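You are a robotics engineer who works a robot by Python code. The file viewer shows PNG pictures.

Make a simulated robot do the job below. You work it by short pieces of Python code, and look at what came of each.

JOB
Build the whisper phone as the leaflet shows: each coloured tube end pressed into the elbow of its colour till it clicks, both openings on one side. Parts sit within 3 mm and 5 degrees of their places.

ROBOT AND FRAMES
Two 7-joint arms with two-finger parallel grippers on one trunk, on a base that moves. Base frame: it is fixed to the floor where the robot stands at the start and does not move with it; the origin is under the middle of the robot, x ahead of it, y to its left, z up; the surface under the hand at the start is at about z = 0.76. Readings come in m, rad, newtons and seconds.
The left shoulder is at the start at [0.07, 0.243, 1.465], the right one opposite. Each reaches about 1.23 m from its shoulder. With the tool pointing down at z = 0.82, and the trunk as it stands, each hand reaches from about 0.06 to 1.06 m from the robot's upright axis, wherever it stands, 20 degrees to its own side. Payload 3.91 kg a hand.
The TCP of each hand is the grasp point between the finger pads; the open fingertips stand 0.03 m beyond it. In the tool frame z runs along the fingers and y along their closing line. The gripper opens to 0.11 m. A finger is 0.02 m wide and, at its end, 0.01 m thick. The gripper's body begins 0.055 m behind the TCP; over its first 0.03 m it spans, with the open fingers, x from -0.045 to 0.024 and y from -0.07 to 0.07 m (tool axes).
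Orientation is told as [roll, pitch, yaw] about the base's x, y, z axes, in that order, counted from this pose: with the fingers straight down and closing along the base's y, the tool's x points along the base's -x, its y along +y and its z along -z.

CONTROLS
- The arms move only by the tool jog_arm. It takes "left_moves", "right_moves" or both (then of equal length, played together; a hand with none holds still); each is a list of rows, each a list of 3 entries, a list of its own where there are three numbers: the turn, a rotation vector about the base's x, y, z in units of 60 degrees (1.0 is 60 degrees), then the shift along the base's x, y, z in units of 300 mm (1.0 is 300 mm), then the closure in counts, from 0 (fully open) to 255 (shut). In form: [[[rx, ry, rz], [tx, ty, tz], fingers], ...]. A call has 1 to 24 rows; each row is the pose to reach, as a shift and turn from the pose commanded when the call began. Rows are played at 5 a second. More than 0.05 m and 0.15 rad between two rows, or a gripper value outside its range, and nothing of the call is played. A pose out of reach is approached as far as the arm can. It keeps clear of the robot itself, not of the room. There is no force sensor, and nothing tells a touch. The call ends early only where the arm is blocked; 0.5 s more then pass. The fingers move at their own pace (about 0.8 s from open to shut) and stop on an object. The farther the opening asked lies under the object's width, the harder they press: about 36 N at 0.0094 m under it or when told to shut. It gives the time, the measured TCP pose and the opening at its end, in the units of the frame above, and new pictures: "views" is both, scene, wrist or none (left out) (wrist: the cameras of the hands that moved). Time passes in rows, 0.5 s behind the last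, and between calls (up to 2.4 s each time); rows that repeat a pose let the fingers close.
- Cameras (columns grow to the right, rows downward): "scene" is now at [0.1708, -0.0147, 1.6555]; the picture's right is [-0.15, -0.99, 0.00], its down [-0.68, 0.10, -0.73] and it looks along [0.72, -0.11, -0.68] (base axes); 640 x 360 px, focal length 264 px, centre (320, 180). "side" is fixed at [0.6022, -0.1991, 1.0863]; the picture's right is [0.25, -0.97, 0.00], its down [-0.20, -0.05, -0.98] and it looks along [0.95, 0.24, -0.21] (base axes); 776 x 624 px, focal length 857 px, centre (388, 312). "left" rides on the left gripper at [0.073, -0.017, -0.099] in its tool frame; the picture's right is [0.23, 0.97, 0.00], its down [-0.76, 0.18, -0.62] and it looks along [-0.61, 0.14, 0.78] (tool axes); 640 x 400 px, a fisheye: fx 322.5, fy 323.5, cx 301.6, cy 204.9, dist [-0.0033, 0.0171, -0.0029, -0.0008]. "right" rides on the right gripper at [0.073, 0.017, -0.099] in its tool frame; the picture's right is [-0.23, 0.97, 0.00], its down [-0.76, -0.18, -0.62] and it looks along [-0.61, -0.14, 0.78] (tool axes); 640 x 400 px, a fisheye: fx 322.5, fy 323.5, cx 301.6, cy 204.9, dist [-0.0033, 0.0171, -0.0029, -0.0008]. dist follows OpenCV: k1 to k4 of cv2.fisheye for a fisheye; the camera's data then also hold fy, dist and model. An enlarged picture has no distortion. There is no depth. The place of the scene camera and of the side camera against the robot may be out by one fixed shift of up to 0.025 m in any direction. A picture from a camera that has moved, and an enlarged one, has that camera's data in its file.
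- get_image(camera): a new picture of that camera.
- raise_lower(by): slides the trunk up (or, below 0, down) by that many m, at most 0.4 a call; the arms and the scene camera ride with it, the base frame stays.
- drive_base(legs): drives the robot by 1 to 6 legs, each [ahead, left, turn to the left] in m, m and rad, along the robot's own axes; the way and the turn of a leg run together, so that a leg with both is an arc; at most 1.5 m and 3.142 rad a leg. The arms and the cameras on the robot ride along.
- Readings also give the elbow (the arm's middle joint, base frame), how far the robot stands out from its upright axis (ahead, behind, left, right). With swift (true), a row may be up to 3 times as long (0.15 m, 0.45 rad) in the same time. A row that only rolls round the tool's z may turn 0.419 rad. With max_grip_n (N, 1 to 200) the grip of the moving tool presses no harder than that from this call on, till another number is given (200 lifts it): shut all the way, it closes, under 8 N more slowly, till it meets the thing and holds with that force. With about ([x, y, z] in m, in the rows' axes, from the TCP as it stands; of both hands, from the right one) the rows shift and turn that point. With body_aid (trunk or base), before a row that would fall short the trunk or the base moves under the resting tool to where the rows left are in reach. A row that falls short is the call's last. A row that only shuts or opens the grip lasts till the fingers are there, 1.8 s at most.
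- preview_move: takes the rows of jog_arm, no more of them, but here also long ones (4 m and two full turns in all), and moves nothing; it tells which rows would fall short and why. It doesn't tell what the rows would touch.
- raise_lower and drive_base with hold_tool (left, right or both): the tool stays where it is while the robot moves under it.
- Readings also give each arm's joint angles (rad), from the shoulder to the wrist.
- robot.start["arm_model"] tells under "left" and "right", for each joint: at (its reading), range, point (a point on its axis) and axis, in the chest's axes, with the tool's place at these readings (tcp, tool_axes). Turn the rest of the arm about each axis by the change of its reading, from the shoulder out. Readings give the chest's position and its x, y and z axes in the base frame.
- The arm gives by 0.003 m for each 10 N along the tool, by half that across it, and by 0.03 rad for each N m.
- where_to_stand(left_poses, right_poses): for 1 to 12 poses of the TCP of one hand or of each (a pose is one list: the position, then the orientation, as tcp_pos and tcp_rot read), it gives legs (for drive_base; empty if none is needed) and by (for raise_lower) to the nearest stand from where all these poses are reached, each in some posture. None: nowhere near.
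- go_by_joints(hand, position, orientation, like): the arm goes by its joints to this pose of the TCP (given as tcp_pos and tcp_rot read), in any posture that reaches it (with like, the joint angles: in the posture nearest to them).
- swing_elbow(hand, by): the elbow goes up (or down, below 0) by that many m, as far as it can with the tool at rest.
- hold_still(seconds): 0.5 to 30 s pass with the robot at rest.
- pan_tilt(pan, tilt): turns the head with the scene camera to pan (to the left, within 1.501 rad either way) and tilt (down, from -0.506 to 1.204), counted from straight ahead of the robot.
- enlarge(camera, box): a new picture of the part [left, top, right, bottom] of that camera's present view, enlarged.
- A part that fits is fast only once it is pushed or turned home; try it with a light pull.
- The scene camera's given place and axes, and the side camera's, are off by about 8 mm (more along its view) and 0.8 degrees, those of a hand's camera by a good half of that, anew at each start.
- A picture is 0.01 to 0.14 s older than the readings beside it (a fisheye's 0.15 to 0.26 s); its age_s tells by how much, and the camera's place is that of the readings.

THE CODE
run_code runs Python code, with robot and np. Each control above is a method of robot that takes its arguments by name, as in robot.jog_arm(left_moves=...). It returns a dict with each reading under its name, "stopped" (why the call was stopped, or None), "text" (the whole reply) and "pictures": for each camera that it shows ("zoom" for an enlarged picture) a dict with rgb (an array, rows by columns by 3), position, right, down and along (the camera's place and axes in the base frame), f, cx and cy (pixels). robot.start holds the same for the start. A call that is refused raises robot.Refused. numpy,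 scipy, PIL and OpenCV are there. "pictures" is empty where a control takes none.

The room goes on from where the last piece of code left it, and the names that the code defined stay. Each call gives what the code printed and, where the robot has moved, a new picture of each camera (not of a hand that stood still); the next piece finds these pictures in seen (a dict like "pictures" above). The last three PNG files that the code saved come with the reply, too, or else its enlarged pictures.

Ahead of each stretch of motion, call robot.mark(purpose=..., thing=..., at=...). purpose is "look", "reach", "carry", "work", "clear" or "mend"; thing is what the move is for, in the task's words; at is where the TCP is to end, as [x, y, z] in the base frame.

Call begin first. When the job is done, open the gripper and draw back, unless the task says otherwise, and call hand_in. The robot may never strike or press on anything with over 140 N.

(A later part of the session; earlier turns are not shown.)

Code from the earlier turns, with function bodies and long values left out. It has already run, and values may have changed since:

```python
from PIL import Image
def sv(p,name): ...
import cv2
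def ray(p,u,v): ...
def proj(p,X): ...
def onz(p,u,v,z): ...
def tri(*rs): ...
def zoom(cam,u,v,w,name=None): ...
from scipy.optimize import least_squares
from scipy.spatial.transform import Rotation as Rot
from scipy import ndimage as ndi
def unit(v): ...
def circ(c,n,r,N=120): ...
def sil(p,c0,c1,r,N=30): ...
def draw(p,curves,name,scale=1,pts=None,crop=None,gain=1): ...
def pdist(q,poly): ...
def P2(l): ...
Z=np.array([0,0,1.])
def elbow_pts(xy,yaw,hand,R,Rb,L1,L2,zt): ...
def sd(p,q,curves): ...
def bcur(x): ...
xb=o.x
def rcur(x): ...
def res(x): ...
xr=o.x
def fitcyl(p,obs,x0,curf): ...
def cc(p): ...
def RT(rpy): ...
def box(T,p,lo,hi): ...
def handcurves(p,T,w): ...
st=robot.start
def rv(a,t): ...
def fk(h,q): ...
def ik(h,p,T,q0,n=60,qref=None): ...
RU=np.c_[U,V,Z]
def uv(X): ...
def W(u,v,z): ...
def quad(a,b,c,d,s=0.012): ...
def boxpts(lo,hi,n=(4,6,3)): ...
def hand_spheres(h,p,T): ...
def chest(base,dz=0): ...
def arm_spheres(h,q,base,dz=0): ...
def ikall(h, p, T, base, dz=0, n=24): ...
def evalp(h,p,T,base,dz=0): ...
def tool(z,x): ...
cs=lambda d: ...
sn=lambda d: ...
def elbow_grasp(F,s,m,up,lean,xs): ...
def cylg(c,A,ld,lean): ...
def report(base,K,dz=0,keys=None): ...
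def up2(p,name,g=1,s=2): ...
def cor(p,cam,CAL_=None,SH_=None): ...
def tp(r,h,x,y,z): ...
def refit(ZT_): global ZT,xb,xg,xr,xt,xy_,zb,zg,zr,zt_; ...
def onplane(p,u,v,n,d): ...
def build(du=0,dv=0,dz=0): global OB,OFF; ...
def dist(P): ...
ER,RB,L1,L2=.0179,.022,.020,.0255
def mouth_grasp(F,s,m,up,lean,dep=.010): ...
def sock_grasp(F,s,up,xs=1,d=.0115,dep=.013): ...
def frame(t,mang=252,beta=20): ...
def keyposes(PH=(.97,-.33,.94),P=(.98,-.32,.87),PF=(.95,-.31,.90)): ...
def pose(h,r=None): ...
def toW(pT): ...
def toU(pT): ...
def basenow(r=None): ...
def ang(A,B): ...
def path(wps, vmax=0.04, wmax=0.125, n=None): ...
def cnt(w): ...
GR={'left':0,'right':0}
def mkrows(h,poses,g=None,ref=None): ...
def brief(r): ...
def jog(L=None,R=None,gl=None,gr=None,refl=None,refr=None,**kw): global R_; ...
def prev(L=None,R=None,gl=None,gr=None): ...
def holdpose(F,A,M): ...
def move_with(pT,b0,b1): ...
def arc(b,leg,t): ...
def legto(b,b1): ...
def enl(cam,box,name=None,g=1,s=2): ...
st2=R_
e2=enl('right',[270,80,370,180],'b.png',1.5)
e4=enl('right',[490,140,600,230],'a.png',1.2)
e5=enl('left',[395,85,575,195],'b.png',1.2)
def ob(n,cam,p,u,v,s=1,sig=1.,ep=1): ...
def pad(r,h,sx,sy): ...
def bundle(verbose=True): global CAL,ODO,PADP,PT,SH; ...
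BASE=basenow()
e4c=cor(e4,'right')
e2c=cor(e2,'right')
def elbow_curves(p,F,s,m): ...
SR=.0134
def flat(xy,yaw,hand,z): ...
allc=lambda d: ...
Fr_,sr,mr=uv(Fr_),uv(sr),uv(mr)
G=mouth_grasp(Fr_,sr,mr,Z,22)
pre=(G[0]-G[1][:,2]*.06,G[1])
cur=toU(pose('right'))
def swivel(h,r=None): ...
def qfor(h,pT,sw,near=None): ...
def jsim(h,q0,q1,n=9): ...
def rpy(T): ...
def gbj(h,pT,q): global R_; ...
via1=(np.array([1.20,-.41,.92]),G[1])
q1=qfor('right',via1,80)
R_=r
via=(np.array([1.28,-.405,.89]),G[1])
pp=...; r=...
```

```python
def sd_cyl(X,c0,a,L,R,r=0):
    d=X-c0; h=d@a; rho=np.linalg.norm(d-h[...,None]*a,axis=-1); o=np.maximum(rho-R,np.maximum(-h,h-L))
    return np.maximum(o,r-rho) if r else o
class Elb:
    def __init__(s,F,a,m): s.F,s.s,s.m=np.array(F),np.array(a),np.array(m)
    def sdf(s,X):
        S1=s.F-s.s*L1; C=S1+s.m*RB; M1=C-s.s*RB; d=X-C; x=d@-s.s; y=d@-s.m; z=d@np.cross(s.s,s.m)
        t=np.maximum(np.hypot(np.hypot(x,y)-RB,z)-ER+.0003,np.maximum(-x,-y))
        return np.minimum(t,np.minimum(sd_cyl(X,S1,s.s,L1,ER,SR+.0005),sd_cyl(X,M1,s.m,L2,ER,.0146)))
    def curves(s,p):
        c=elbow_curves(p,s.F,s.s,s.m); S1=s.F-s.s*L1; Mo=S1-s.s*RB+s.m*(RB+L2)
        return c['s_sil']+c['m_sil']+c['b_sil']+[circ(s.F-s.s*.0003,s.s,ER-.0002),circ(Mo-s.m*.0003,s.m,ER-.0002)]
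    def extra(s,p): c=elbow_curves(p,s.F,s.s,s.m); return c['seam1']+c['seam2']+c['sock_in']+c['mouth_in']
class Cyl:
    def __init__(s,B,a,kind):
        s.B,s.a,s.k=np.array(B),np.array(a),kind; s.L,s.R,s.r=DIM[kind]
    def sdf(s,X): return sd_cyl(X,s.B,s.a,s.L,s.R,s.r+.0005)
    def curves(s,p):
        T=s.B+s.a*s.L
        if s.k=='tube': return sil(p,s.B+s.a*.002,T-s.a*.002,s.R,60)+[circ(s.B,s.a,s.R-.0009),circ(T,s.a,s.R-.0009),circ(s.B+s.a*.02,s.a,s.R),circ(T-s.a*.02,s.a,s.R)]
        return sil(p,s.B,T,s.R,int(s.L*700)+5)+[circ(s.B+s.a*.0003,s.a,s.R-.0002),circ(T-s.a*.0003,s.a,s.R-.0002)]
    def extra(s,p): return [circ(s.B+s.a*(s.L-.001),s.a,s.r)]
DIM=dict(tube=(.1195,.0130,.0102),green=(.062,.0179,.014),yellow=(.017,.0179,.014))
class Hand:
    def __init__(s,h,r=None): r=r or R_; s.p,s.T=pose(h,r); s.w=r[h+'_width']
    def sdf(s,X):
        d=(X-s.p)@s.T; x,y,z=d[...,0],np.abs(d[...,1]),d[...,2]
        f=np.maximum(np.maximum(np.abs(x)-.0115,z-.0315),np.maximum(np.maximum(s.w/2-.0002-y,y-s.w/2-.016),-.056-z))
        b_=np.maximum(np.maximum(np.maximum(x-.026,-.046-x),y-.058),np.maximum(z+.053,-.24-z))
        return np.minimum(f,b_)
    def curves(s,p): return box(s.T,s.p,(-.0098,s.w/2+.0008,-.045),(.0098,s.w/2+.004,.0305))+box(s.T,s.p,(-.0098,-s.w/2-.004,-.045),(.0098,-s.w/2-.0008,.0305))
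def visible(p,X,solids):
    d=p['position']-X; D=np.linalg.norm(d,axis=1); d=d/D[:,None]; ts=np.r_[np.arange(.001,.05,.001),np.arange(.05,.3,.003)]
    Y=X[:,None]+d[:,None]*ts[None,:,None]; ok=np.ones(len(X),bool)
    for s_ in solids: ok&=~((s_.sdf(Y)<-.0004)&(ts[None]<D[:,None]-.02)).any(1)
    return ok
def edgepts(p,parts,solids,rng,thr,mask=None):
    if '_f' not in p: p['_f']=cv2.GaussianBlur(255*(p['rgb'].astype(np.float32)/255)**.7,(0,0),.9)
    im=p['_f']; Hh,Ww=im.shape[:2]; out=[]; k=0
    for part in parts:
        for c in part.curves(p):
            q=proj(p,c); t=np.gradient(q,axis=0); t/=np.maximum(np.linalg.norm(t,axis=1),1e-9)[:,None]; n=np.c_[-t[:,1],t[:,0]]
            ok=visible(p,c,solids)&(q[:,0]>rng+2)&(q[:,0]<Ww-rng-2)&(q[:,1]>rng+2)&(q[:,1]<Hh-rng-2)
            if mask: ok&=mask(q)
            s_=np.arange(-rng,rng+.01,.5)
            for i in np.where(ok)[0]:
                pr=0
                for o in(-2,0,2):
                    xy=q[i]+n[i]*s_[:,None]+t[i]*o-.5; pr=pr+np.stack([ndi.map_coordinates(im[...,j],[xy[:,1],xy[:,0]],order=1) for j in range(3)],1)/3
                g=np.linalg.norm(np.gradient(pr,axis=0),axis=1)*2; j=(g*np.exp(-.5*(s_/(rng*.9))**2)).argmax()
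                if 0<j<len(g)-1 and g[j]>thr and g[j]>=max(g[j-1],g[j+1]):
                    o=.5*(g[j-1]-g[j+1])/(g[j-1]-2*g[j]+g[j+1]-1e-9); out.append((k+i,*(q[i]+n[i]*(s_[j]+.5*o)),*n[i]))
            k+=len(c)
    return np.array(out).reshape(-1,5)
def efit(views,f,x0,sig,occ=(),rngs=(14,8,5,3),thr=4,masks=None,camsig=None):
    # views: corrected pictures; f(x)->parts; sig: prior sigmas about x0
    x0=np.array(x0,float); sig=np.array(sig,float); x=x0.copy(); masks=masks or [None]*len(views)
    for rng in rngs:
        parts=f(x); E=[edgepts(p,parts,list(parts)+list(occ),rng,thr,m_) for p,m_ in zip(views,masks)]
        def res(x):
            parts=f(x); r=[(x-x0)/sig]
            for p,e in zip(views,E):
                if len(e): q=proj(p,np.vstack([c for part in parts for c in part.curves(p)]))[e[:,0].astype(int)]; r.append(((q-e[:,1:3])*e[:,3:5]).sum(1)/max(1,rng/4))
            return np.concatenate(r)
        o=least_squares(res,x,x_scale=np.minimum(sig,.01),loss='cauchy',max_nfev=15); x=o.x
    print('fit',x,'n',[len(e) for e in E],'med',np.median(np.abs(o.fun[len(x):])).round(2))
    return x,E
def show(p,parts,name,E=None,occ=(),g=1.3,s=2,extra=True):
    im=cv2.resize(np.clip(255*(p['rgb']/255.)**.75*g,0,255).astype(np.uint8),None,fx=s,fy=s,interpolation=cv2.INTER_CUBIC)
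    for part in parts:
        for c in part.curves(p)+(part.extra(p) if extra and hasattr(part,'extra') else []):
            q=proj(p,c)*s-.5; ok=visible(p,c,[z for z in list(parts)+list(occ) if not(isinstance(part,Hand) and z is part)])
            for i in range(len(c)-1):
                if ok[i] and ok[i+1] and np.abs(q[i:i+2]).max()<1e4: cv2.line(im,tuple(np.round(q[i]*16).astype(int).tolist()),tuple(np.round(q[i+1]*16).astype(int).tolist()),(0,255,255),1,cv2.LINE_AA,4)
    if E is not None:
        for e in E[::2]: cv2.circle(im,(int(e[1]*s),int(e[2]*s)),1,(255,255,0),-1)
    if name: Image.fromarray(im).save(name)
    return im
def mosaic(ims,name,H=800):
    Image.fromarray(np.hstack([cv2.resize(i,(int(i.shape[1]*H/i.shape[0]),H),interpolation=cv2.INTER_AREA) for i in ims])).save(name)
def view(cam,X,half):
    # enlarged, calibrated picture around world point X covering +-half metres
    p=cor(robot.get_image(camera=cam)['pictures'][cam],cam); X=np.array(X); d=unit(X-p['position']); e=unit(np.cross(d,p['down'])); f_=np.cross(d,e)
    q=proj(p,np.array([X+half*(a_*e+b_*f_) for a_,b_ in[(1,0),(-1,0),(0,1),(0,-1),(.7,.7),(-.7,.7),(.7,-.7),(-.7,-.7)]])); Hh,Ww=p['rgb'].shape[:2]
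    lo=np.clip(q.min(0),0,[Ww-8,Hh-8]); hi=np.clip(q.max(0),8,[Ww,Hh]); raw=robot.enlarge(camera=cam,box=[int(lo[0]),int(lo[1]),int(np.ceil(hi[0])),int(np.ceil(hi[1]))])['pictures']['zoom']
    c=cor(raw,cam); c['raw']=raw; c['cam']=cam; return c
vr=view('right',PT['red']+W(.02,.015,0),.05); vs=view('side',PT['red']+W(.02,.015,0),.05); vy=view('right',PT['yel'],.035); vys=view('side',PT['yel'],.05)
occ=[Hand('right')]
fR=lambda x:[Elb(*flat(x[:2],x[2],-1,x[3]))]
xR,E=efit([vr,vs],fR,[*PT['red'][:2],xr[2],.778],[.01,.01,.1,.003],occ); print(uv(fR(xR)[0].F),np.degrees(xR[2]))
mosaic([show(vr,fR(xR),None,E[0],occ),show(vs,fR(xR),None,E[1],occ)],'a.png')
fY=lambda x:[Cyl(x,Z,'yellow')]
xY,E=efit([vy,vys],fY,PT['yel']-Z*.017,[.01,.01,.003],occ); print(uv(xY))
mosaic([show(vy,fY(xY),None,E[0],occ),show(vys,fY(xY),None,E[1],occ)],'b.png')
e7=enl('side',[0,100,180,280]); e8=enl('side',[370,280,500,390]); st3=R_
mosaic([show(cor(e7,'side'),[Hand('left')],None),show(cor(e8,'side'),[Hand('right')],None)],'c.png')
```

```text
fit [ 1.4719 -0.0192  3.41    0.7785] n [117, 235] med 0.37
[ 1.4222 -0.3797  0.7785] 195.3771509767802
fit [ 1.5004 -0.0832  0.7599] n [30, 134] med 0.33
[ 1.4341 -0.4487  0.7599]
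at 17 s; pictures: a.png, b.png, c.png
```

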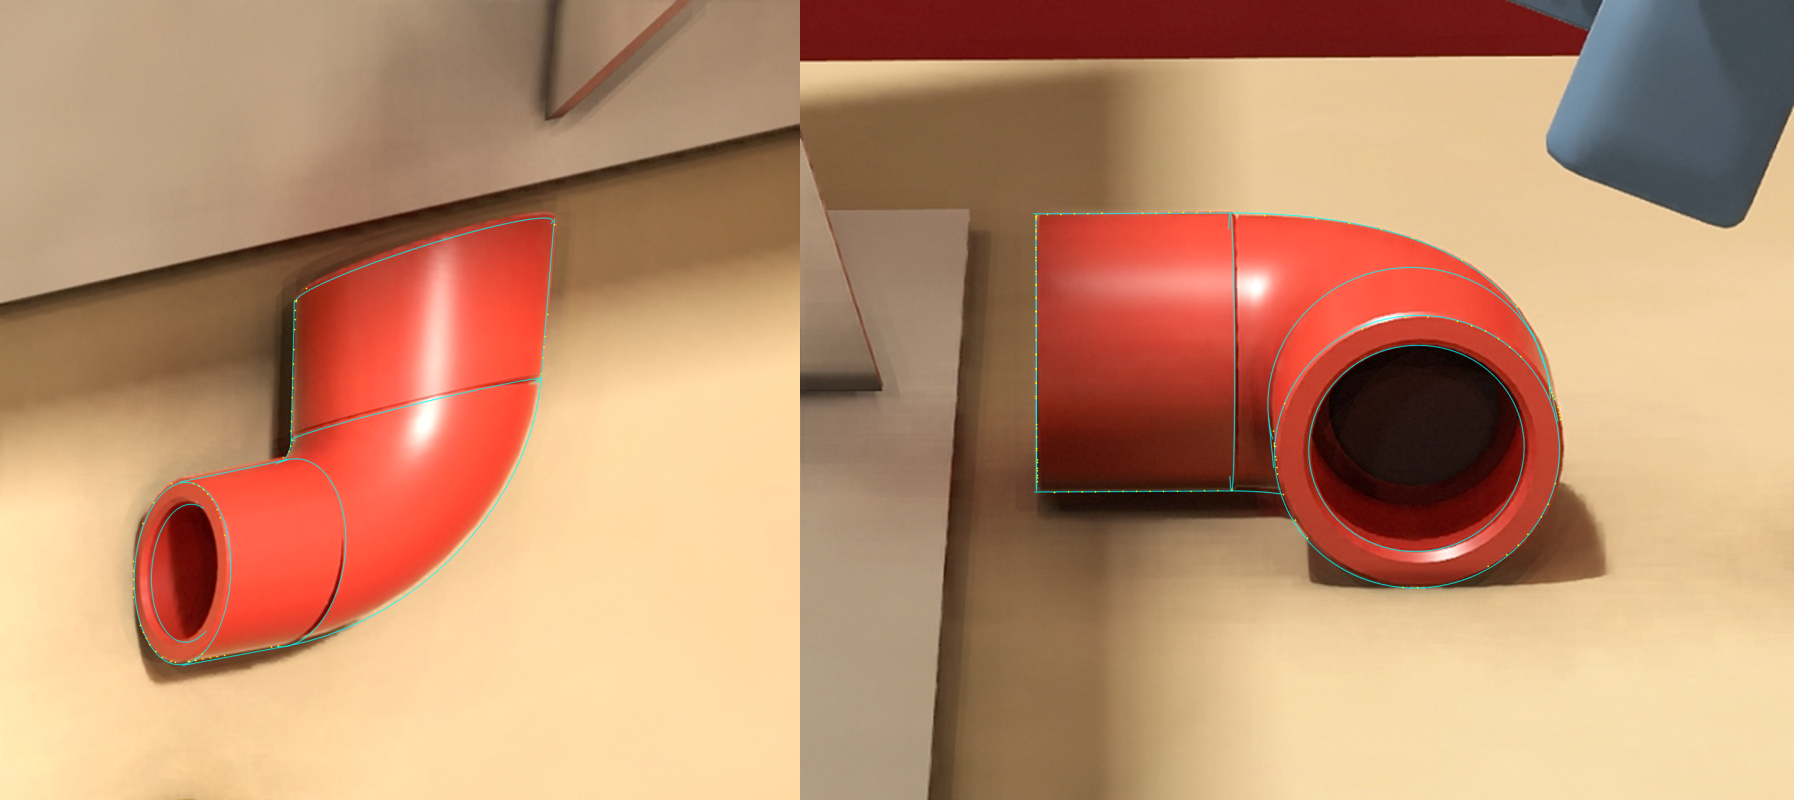

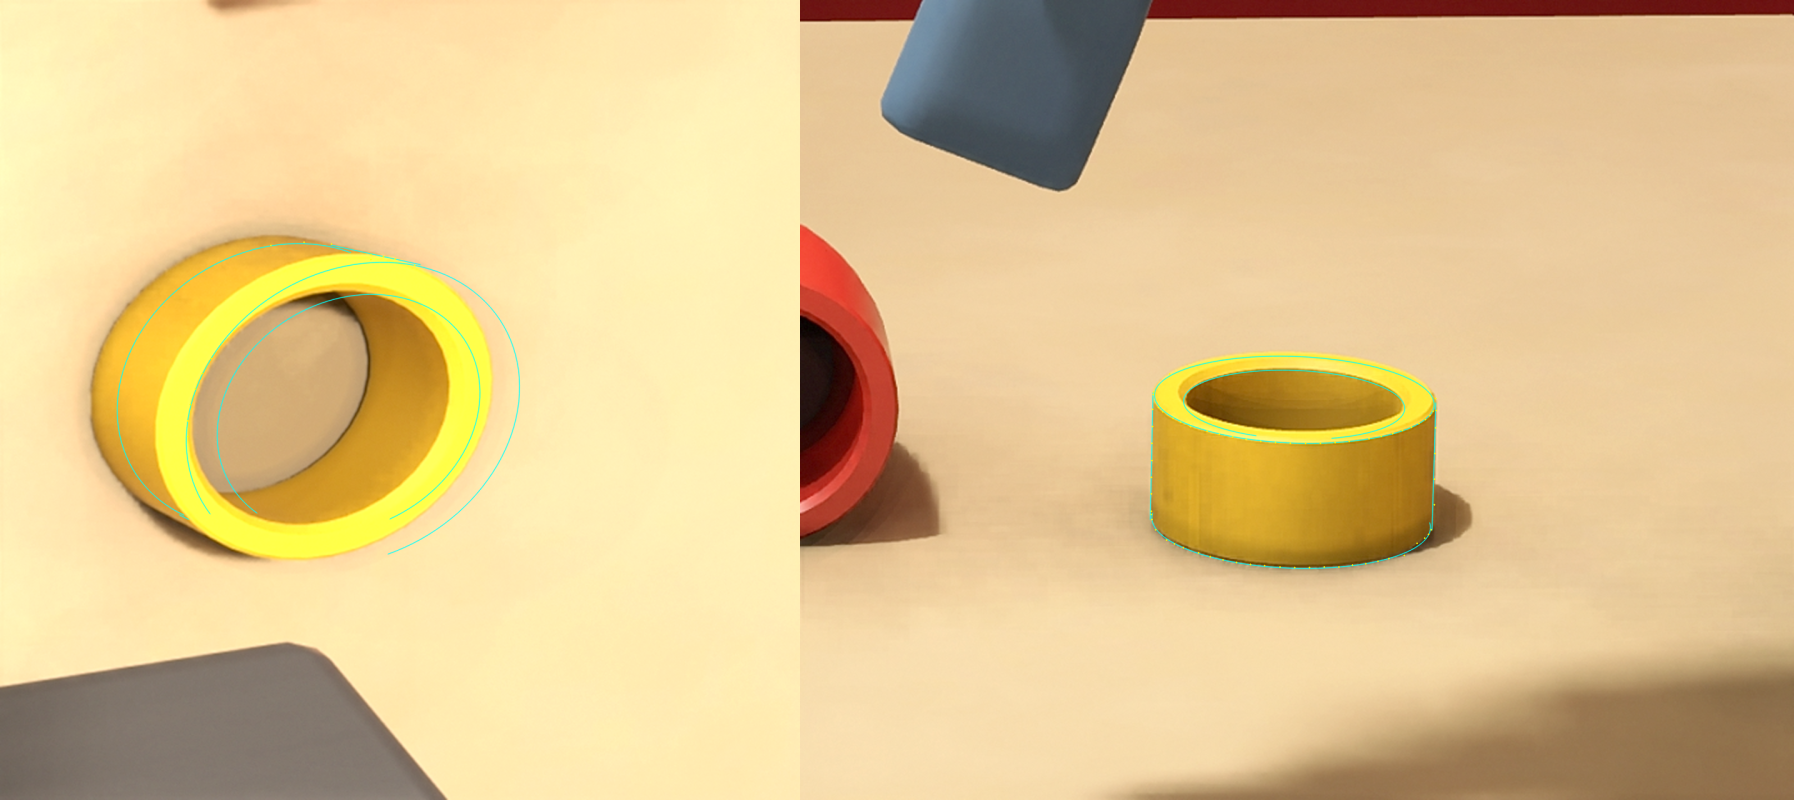

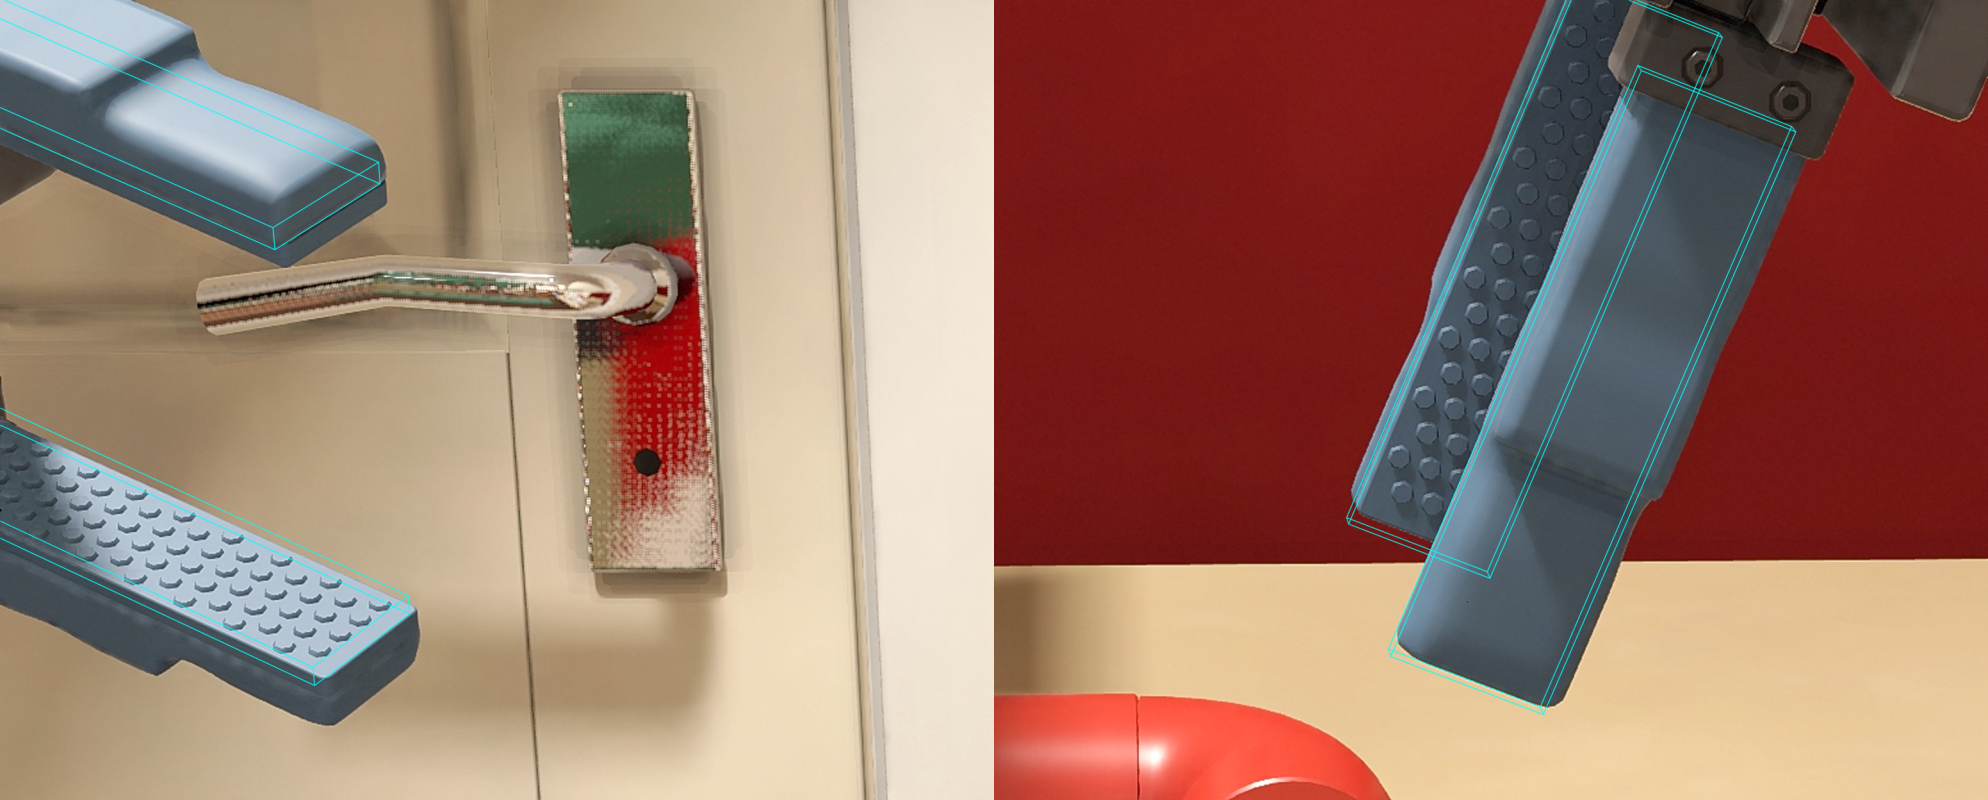

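```python
def obpad(r,h,cam,p,u,v,s,sig=2):
    pc=cor(p,cam); best=min([(np.linalg.norm(proj(pc,tp(r,h,.0098*sx,sy*(r[h+'_width']/2+.0008),.0305))[0]-[u/s,v/s]),sx,sy) for sx in(1,-1) for sy in(1,-1)]); print(np.round(best,1)); ob(pad(r,h,best[1],best[2]),cam,p,u,v,s,sig)
for q in[(290,266),(386,204),(323,678),(416,607)]: obpad(st3,'left','side',e7,*q,800/624,3)
obpad(st3,'right','side',e8,362,513,800/624,3)
ob('yel','right',vy['raw'],323,405,1.25,2); ob('red','right',vr['raw'],182,572,1.25,2); ob('fin2','right',vr['raw'],552,119,1.25,2.5)
bundle()
Fr_,sr,mr=flat(xR[:2],xR[2],-1,.778); Fr_,sr,mr=uv(Fr_),uv(sr),uv(mr); G=mouth_grasp(Fr_,sr,mr,Z,22); print(G[0])
pre=(G[0]-G[1][:,2]*.055,G[1])
pp=path([pose('right'),toW(pre)]); print(len(pp))
r=jog(R=pp); print('swivel',swivel('right'))
def clr(h):
    P,rad,_=arm_spheres(h,R_[h+'_joint angles'],basenow(),R_['chest position'][2]-1.4648); P2_,r2=hand_spheres(h,*toU(pose(h))); print(h,'clear arm',round((dist(P)-rad).min(),3),'hand',round((dist(P2_)-r2).min(),3),'swivel',round(swivel(h)),'chest z',R_['chest position'][2])
clr('right')
```

```text
[17.2  1.  -1. ]
[16.3 -1.  -1. ]
[11.3  1.   1. ]
[10.5 -1.   1. ]
[10.2  1.   1. ]
scene [-0.0034 -0.0136  0.011   0.0083 -0.0064  0.0009]
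side [ 0.0016  0.0015  0.0053 -0.0076  0.0067  0.0008]
left [-0.0043 -0.0013 -0.0033 -0.0046  0.0062 -0.0106]
right [ 0.0024  0.0048 -0.0053  0.0041 -0.0012 -0.0044]
shift [-0.0011 -0.0094 -0.0116] odo [-0.0027  0.0007 -0.0021] pad [-0.0002  0.001   0.0001]
A1 [ 0.6431 -0.0767  0.7612] [ 0.6046 -0.2321  0.7612] [0.0014 0.0016 0.0015]
Bfar [ 1.7684 -0.1606  0.7603] [ 1.675  -0.5895  0.7603] [0.004  0.0009 0.0017]
Bnear [1.0466 0.1474 0.76  ] [ 1.0507 -0.1138  0.76  ] [0.005  0.0039 0.0037]
blue [ 1.2215 -0.1231  0.7772] [ 1.154  -0.419   0.7772] [0.0005 0.0004 0.0007]
fin2 [1.528  0.0688 0.7624] [ 1.4982 -0.3081  0.7624] [0.0015 0.001  0.0015]
green [ 1.4897 -0.1696  0.8215] [ 1.4026 -0.5299  0.8215] [0.0016 0.0005 0.0009]
la1 [ 0.6242 -0.2582  0.7662] [ 0.5418 -0.4035  0.7662] [0.0016 0.0015 0.003 ]
la2 [ 0.6405 -0.2638  0.7816] [ 0.5562 -0.4128  0.7816] [0.0017 0.0015 0.0032]
la3 [ 0.6538 -0.3074  0.8536] [ 0.5584 -0.4583  0.8536] [0.0023 0.0017 0.0045]
la4 [ 0.727  -0.2409  0.7808] [ 0.6457 -0.4119  0.7808] [0.0024 0.0014 0.0038]
lb1 [1.1592 0.1592 0.7575] [ 1.1628 -0.13    0.7575] [0.0023 0.0013 0.0017]
lb2 [1.1944 0.015  1.0239] [ 1.1616 -0.2784  1.0239] [0.0018 0.0009 0.0009]
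lb3 [ 1.2052 -0.0265  0.7622] [ 1.1619 -0.3213  0.7622] [0.0011 0.0006 0.001 ]
lb4 [1.6174 0.0813 0.7592] [ 1.5879 -0.3179  0.7592] [0.005  0.0017 0.0027]
red [ 1.4743 -0.0175  0.7771] [ 1.4249 -0.3786  0.7771] [0.0008 0.0005 0.0008]
tube [1.1131 0.0588 0.8793] [ 1.0935 -0.216   0.8793] [0.0005 0.0004 0.0004]
yel [ 1.4981 -0.0822  0.7764] [ 1.4322 -0.4472  0.7764] [0.0007 0.0004 0.0009]
[('blue', 'scene', [2.3, -0.1]), ('lb2', 'scene', [1.0, -1.9]), ('f', 'left', [2.2, -0.6]), ('f', 'left', [2.1, -0.8]), ('f', 'scene', [-0.2, -1.5]), ('f', 'left', [-2.7, 0.1]), ('f', 'left', [-2.2, 0.5]), ('red', 'right', [-2.2, -1.2]), ('f', 'side', [-1.7, -0.3]), ('f', 'side', [0.1, 1.5])]
[ 1.4636 -0.3513  0.7965]
7
right err mm [0.6251 1.4846 0.7612] deg [ 0.29  0.11 -0.33]
t 19.4 stopped None
left uvz [ 1.0536 -0.1457  1.0391] rot [-1.189, -0.407, -0.221] w 0.065 q [-0.19, 0.22, -0.77, 2.283, 0.339, -0.805, 0.824] elb [1.1323 0.4998 0.937 ]
right uvz [ 1.4647 -0.3704  0.8483] rot [-0.002, 0.389, -1.309] w 0.056 q [0.946, 0.222, -1.227, 0.93, 1.354, -1.429, 1.321] elb [ 0.9887 -0.3285  1.1614]
swivel 64.64405972094035
right clear arm 0.06 hand 0.051 swivel 65 chest z 1.4642
at 19 s; pictures: scene, right, side
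```

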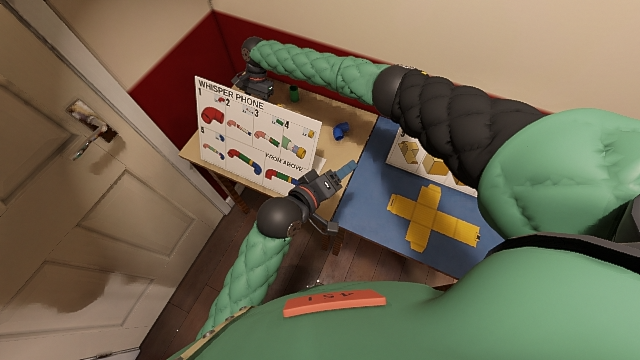

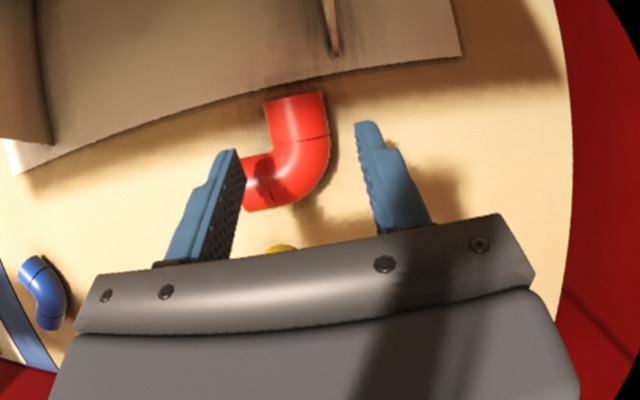

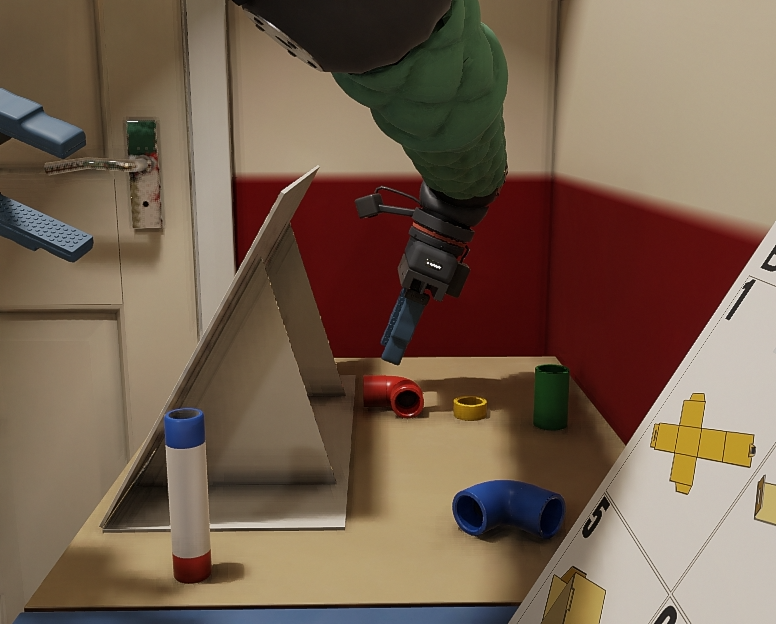

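```python
vr=view('right',PT['red']+W(.02,.015,0),.05); vs=view('side',PT['red']+W(.02,.015,0.02),.06)
occ=[Hand('right')]
xR,E=efit([vr,vs],fR,xR,[.01,.01,.1,.002],occ,rngs=(24,14,8,5,3),thr=2.5); print(uv(fR(xR)[0].F),np.degrees(xR[2]))
xR1,E1=efit([vr],fR,np.r_[xR[:3],.7776],[.01,.01,.1,.0001],occ,thr=2.5); print(uv(fR(xR1)[0].F),np.degrees(xR1[2]))
mosaic([show(vr,fR(xR)+occ,None,E[0]),show(vs,fR(xR)+occ,None,E[1])],'a.png')
```

```text
fit [ 1.4713 -0.0184  3.4236  0.7779] n [85, 290] med 0.5
[ 1.4218 -0.3787  0.7779] 196.15879757013548
fit [ 1.471  -0.0192  3.4085  0.7782] n [142] med 0.42
[ 1.4213 -0.3794  0.7782] 195.2903600011861
at 19 s; pictures: a.png
```

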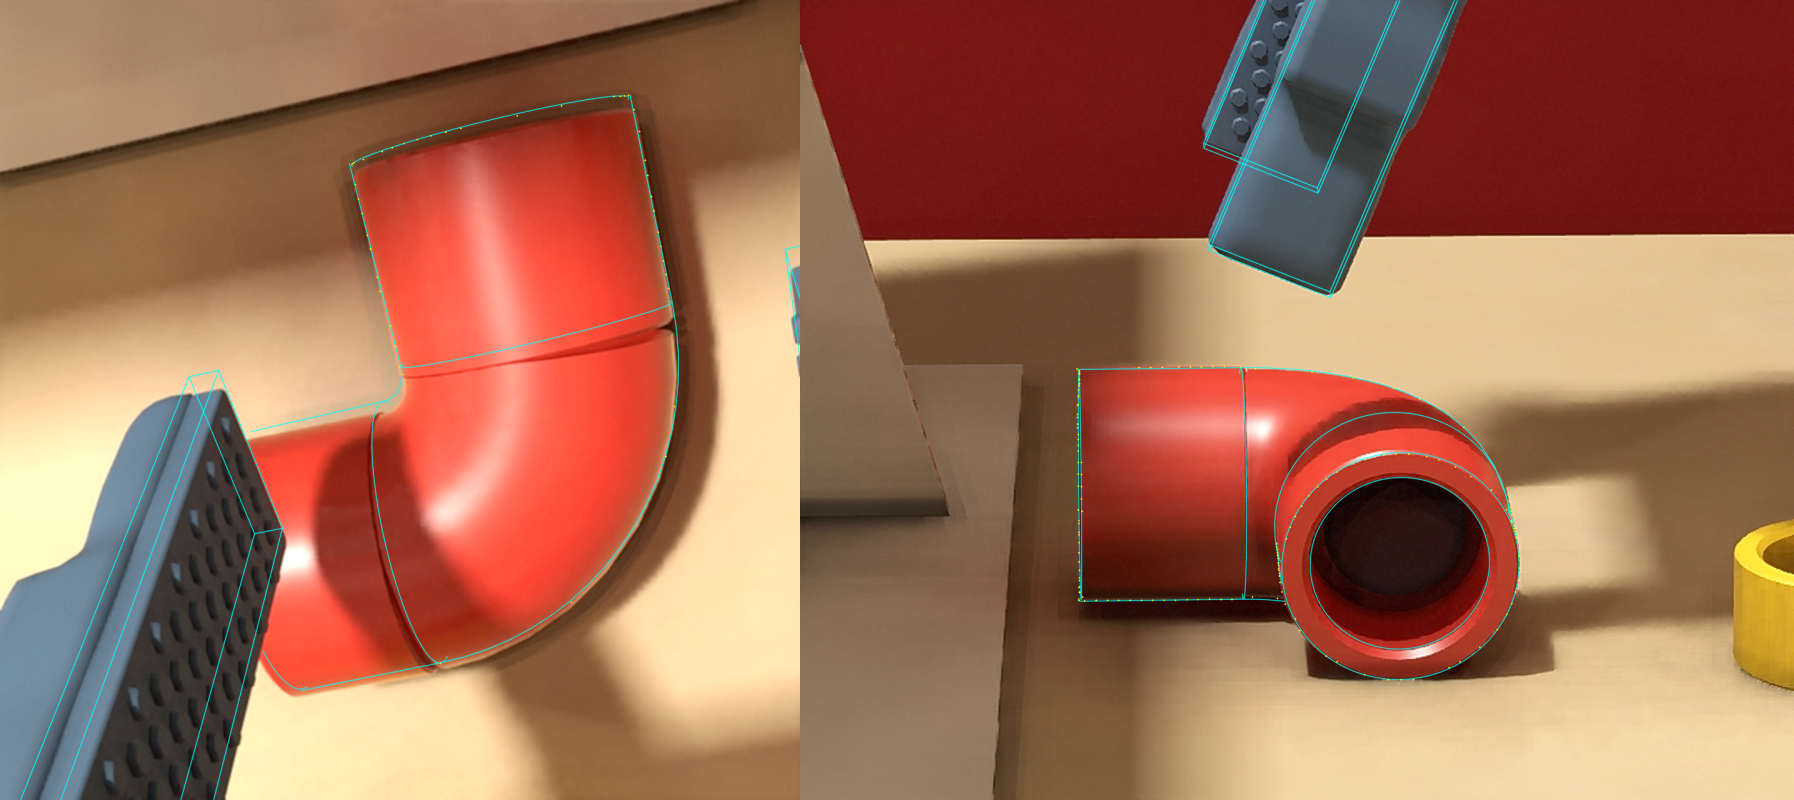

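```python
Fr_,sr,mr=flat(xR1[:2],np.radians(195.6),-1,.778); Fr_,sr,mr=uv(Fr_),uv(sr),uv(mr); G=mouth_grasp(Fr_,sr,mr,Z,22); print(G[0])
robot.mark(purpose="reach",thing="red elbow",at=(RU@G[0]).tolist())
r=robot.swing_elbow(hand="right",by=0.075); R_=r; clr('right')
pp=path([pose('right'),toW(G)],vmax=.018); print(len(pp))
r=jog(R=pp,gr=cnt(.052)); clr('right')
vs=view('side',PT['red']+W(.02,.015,0.02),.06); vr=view('right',PT['red']+W(.03,.02,0),.045); occ=[Hand('right')]
mosaic([show(vr,fR(xR1)+occ,None),show(vs,fR(xR1)+occ,None)],'a.png')
```

```text
[ 1.4626 -0.3509  0.7965]
right clear arm 0.093 hand 0.052 swivel 93 chest z 1.4625
5
right err mm [ 2.108  -0.5641  1.4563] deg [-0.06 -0.   -0.08]
t 22.1 stopped None
left uvz [ 1.0544 -0.1455  1.0379] rot [-1.189, -0.407, -0.221] w 0.065 q [-0.19, 0.22, -0.77, 2.283, 0.34, -0.805, 0.824] elb [1.1359 0.4991 0.9355]
right uvz [ 1.4647 -0.3515  0.798 ] rot [0.0, 0.383, -1.3] w 0.052 q [1.105, 0.195, -1.728, 0.859, 1.772, -1.162, 1.286] elb [ 1.0266 -0.3436  1.217 ]
right clear arm 0.058 hand 0.033 swivel 92 chest z 1.4645
at 22 s; pictures: scene, right, side, a.png
```

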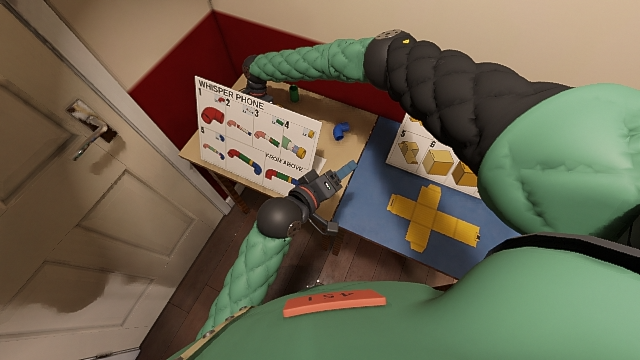

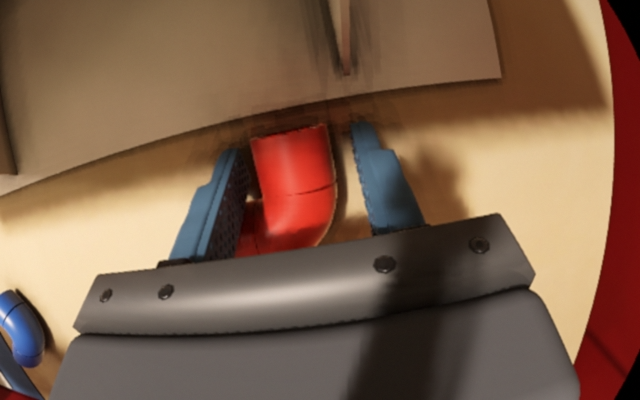

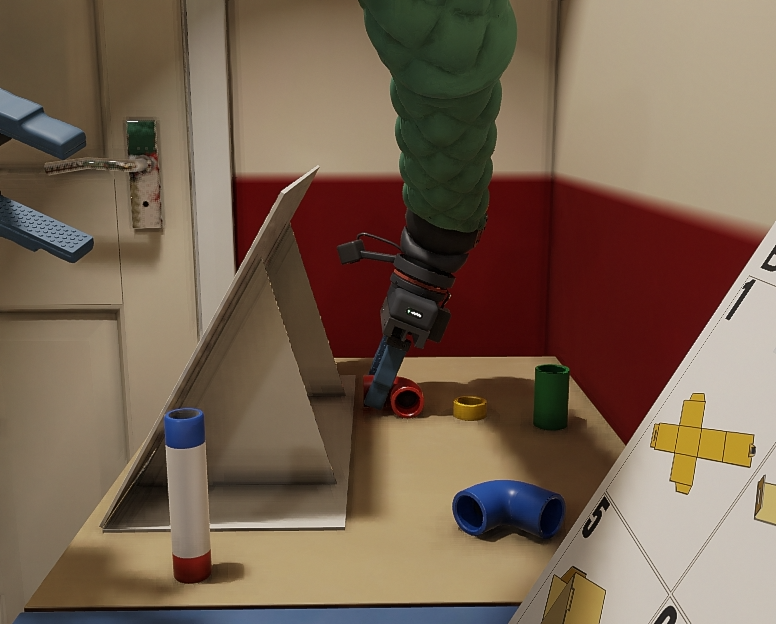

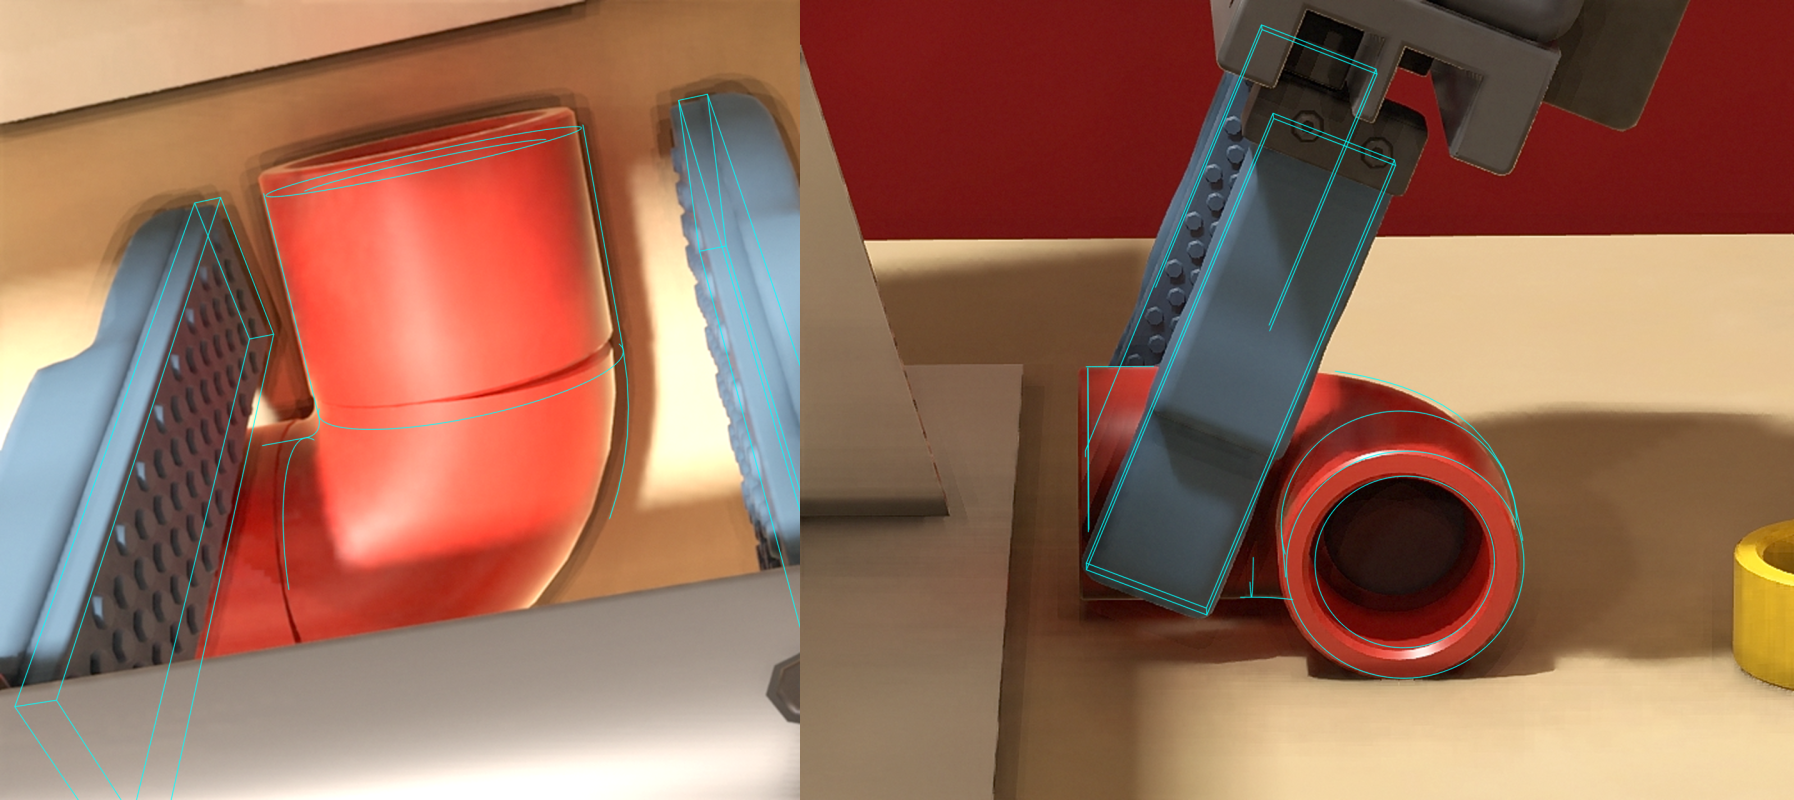

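```python
g=robot.get_image(camera='right'); print(g.keys()); print(g['text'])
# tool->camera transform from the start readings
def camR(p):
    uu,_,vv=np.linalg.svd(np.c_[p['right'],p['down'],p['along']]); return uu@vv
TC={}
for h in('left','right'):
    ts=[];Rs=[]
    for s_ in(st,st2):
        p=(s_['pictures'].get(h) if s_ is st else {'left':e5,'right':e2}[h]); P_,T_=pose(h,s_); ts.append(T_.T@(p['position']-P_)); Rs.append(T_.T@camR(p))
    print(h,ts,np.degrees(ang(*Rs))); TC[h]=(np.mean(ts,0),Rot.from_matrix(Rs).mean().as_matrix())
def campose(h,p=None):
    p=p or robot.get_image(camera=h)['pictures'][h]; T=camR(p)@TC[h][1].T; return p['position']-T@TC[h][0],T
p,T=campose('right'); print(uv(p),uv(pose('right')[0]),np.degrees(ang(T,pose('right')[1])))
xR2,E1=efit([vr],fR,np.r_[xR1[:3],.778],[.01,.01,.1,.0001],occ,rngs=(24,14,8,5),thr=2.5); print(uv(fR(xR2)[0].F),np.degrees(xR2[2]))
```

```text
dict_keys(['stopped', 'text', 'taken', 'pictures'])
taken
left [array([ 0.0721, -0.0177, -0.0975]), array([ 0.0731, -0.0164, -0.0986])] 0.22803644429000092
right [array([ 0.0751,  0.0171, -0.0994]), array([ 0.072 ,  0.0172, -0.0991])] 0.2872057207065098
[ 1.4635 -0.3509  0.7975] [ 1.4647 -0.3515  0.798 ] 0.037760618450588396
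fit [ 1.4696 -0.017   3.4071  0.7763] n [181] med 0.24
[ 1.4205 -0.3769  0.7763] 195.21308372739063
at 22 s; pictures: none, as the robot has not moved
```

```python
def grip(h,g,**kw):
    global R_
    r=robot.jog_arm(**{h+'_moves':[[[0,0,0],[0,0,0],int(g)]]},**kw); R_=r; GR[h]=int(g); brief(r); return r
r=grip('right',255); clr('right')
```

```text
t 23.4 stopped None
left uvz [ 1.0544 -0.1456  1.0381] rot [-1.189, -0.407, -0.221] w 0.065 q [-0.19, 0.22, -0.77, 2.283, 0.34, -0.805, 0.824] elb [1.1359 0.4991 0.9355]
right uvz [ 1.4636 -0.3518  0.7978] rot [0.001, 0.386, -1.3] w 0.0348 q [1.103, 0.197, -1.726, 0.855, 1.772, -1.164, 1.283] elb [ 1.0259 -0.3445  1.2135]
right clear arm 0.059 hand 0.034 swivel 92 chest z 1.4645
at 23 s; pictures: scene, right, side
```

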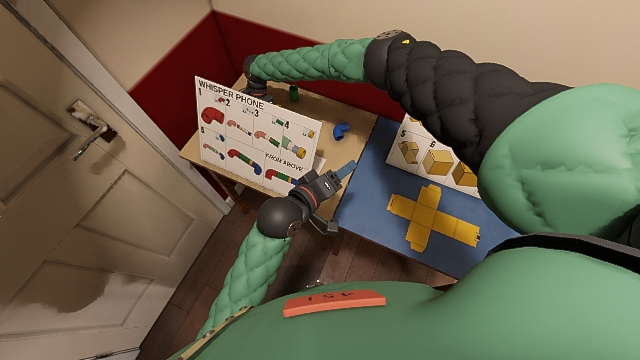

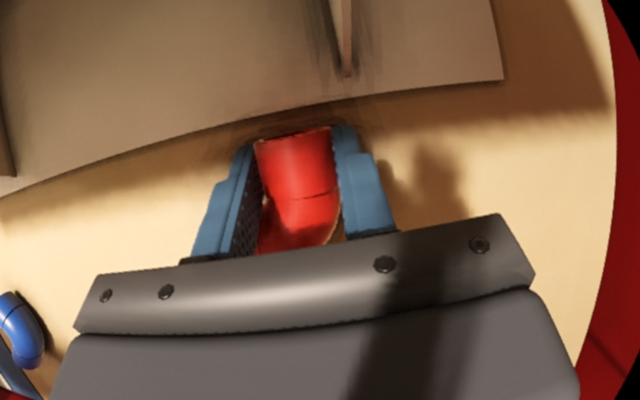

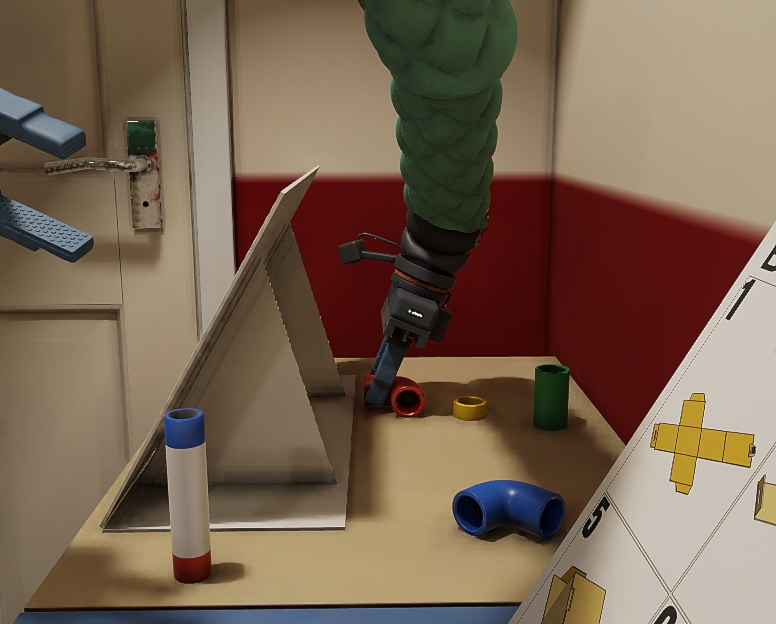

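```python
def inv(pT): return -pT[1].T@pT[0],pT[1].T
def mul(a_,b_): return a_[0]+a_[1]@b_[0],a_[1]@b_[1]
def eframe(F,s,m): return np.array(F),np.c_[s,m,np.cross(s,m)]
def E_of(pT): return Elb(pT[0],pT[1][:,0],pT[1][:,1])
def dpose(pT,x): return pT[0]+np.array(x[:3]),Rot.from_rotvec(x[3:6]).as_matrix()@pT[1]
G0=mouth_grasp(Fr_,sr,mr,Z,22); redR=mul(inv(G0),eframe(Fr_+np.array([0,.0007,-.0012]),sr,mr)); print(redR)
ROLL=10
def Hpose(F,t,mang=252,beta=20):
    A,Zh,upH=frame(t,mang,beta); M=Zh*cs(ROLL)-upH*sn(ROLL)
    return (np.array(F)-A*.013-Zh*.019,tool(Zh,-A)),eframe(F,A,M)
PH=np.array([.975,-.335,.935])
Lho,Eho=Hpose(PH,25); Rho=mul(Eho,inv(redR)); Lso=(Lho[0]-Lho[1][:,2]*.055,Lho[1]); print(Lho[0],Rho[0])
cur=toU(pose('right')); up_=(cur[0]-cur[1][:,2]*.06,cur[1])
mid1=(np.array([1.33,-.41,.89]),rv(Z,np.radians(25))@cur[1]); 
mid2=(np.array([1.12,-.40,.93]),tool([.05,0,-1],[-1,-.1,0]))
pp=path([cur,up_,mid1,mid2,Rho],vmax=.045,wmax=.14); print(len(pp))
for p,T in pp:
    P,r_=hand_spheres('right',p,T); print(p.round(3),'hand',round((dist(P)-r_).min(),3),' '.join('%d:%.0f/%.1f'%(a_[0],a_[3]*1000,a_[2]) for a_ in evalp('right',p,T,BASE) if a_[0] in(40,60,80,100)))
pr_=[toW(x) for x in pp]; pl_=[pose('left')]*(len(pp)-8)+path([pose('left'),toW(Lso)],n=8)
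if len(pp)<=24: prev(L=pl_,R=pr_)
# both hands at the pass
prev(L=[pose('left'),pose('left'),toW(Lso),toW(Lho)],R=[toW(mid1),toW(mid2),toW(Rho),toW(Rho)],gl=cnt(.048))
```

```text
(array([-0.0323, -0.042 ,  0.0083]), array([[ 0.    ,  0.9272, -0.3746],
       [-1.    , -0.    , -0.    ],
       [ 0.    ,  0.3746,  0.9272]]))
[ 0.9699 -0.3126  0.9363] [ 0.9247 -0.3466  0.9207]
24
[ 1.464 -0.359  0.818] hand 0.047 40:-12/0.5 60:28/0.6 80:62/0.6 100:78/0.6
[ 1.463 -0.377  0.857] hand 0.052 40:13/0.4 60:56/0.5 80:90/0.6 100:90/0.6
[ 1.426 -0.393  0.873] hand 0.06 40:27/0.3 60:74/0.5 80:74/0.6 100:74/0.7
[ 1.385 -0.403  0.881] hand 0.066 40:40/0.2 60:66/0.4 80:66/0.6 100:66/0.7
[ 1.345 -0.409  0.887] hand 0.063 40:52/0.2 60:63/0.3 80:63/0.5 100:63/0.7
[ 1.318 -0.41   0.893] hand 0.067 40:58/0.1 60:68/0.3 80:68/0.5 100:68/0.7
[ 1.295 -0.41   0.898] hand 0.07 40:61/0.1 60:74/0.2 80:74/0.5 100:74/0.7
[ 1.272 -0.409  0.904] hand 0.07 40:65/0.0 60:82/0.2 80:82/0.4 100:69/0.7
[ 1.25  -0.409  0.91 ] hand 0.071 40:69/0.0 60:91/0.2 80:91/0.4 100:63/0.7
[ 1.228 -0.408  0.915] hand 0.072 40:73/0.0 60:100/0.2 80:95/0.5 100:57/0.7
[ 1.208 -0.407  0.92 ] hand 0.074 40:78/0.1 60:106/0.2 80:94/0.5 100:54/0.7
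[ 1.187 -0.405  0.924] hand 0.073 40:84/0.1 60:107/0.3 80:95/0.5 100:52/0.7
[ 1.166 -0.404  0.927] hand 0.07 40:92/0.1 60:107/0.3 80:99/0.6 100:52/0.7
[ 1.144 -0.402  0.929] hand 0.069 40:100/0.2 60:108/0.4 80:105/0.6 100:54/0.7
[ 1.121 -0.4    0.93 ] hand 0.06 40:109/0.2 60:110/0.4 80:110/0.6 100:59/0.6
[ 1.097 -0.397  0.93 ] hand 0.066 40:118/0.3 60:118/0.5 80:118/0.6 100:66/0.6
[ 1.073 -0.393  0.93 ] hand 0.088 40:132/0.3 60:132/0.5 80:132/0.5 100:76/0.5
[ 1.049 -0.388  0.93 ] hand 0.1 40:145/0.4 60:145/0.5 80:144/0.5 100:89/0.5
[ 1.025 -0.381  0.929] hand 0.094 40:147/0.4 60:147/0.4 80:147/0.4 100:104/0.4
[ 1.001 -0.374  0.928] hand 0.092 40:152/0.4 60:152/0.4 80:152/0.4 100:123/0.4
[ 0.977 -0.365  0.926] hand 0.09 40:156/0.4 60:156/0.4 80:156/0.4 100:145/0.4
[ 0.953 -0.357  0.924] hand 0.088 40:160/0.4 60:160/0.4 80:160/0.4 100:160/0.4
[ 0.933 -0.35   0.922] hand 0.086 40:161/0.3 60:161/0.3 80:161/0.3 100:161/0.3
[ 0.925 -0.347  0.921] hand 0.085 40:162/0.3 60:162/0.3 80:162/0.3 100:162/0.3
every row is in reach
every row is in reach
at 23 s; pictures: scene, side
```

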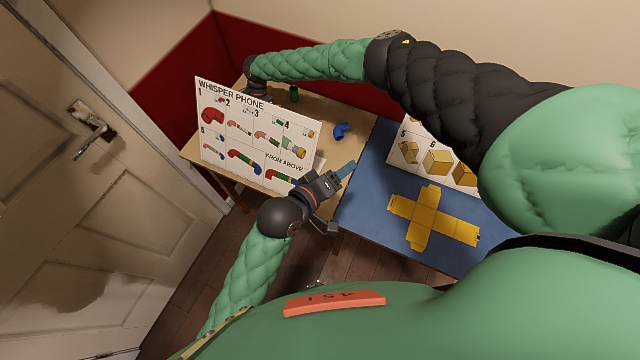

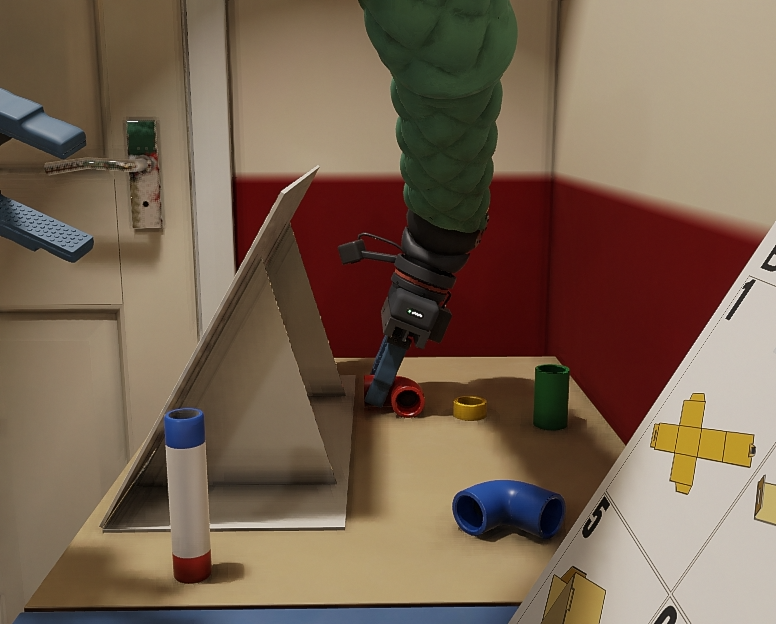

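```python
robot.mark(purpose="carry",thing="red elbow",at=toW(Rho)[0].tolist())
gl=[GR['left']]*(len(pp)-8)+list(np.linspace(GR['left'],cnt(.050),8).round())
r=jog(L=pl_,R=pr_,gl=gl); clr('right'); clr('left')
```

```text
left err mm [-1.6514 -0.1501  0.4532] deg [0.32 0.06 0.14]
right err mm [0.7407 1.4024 0.3802] deg [ 0.37  0.02 -0.05]
t 28.7 stopped None
left uvz [ 0.9842 -0.2636  0.9556] rot [-1.184, -0.405, -0.224] w 0.0498 q [-0.11, 0.03, -0.841, 1.944, 0.286, -0.663, 0.777] elb [1.0811 0.401  0.9229]
right uvz [ 0.9254 -0.3452  0.9211] rot [-0.411, -0.164, 1.414] w 0.0348 q [1.262, 1.372, -2.122, 2.19, 0.705, -0.539, -0.749] elb [ 0.454  -0.3871  1.4056]
right clear arm 0.131 hand 0.086 swivel 117 chest z 1.4633
left clear arm 0.157 hand 0.094 swivel -4 chest z 1.4633
at 29 s; pictures: scene, right, left, side
```

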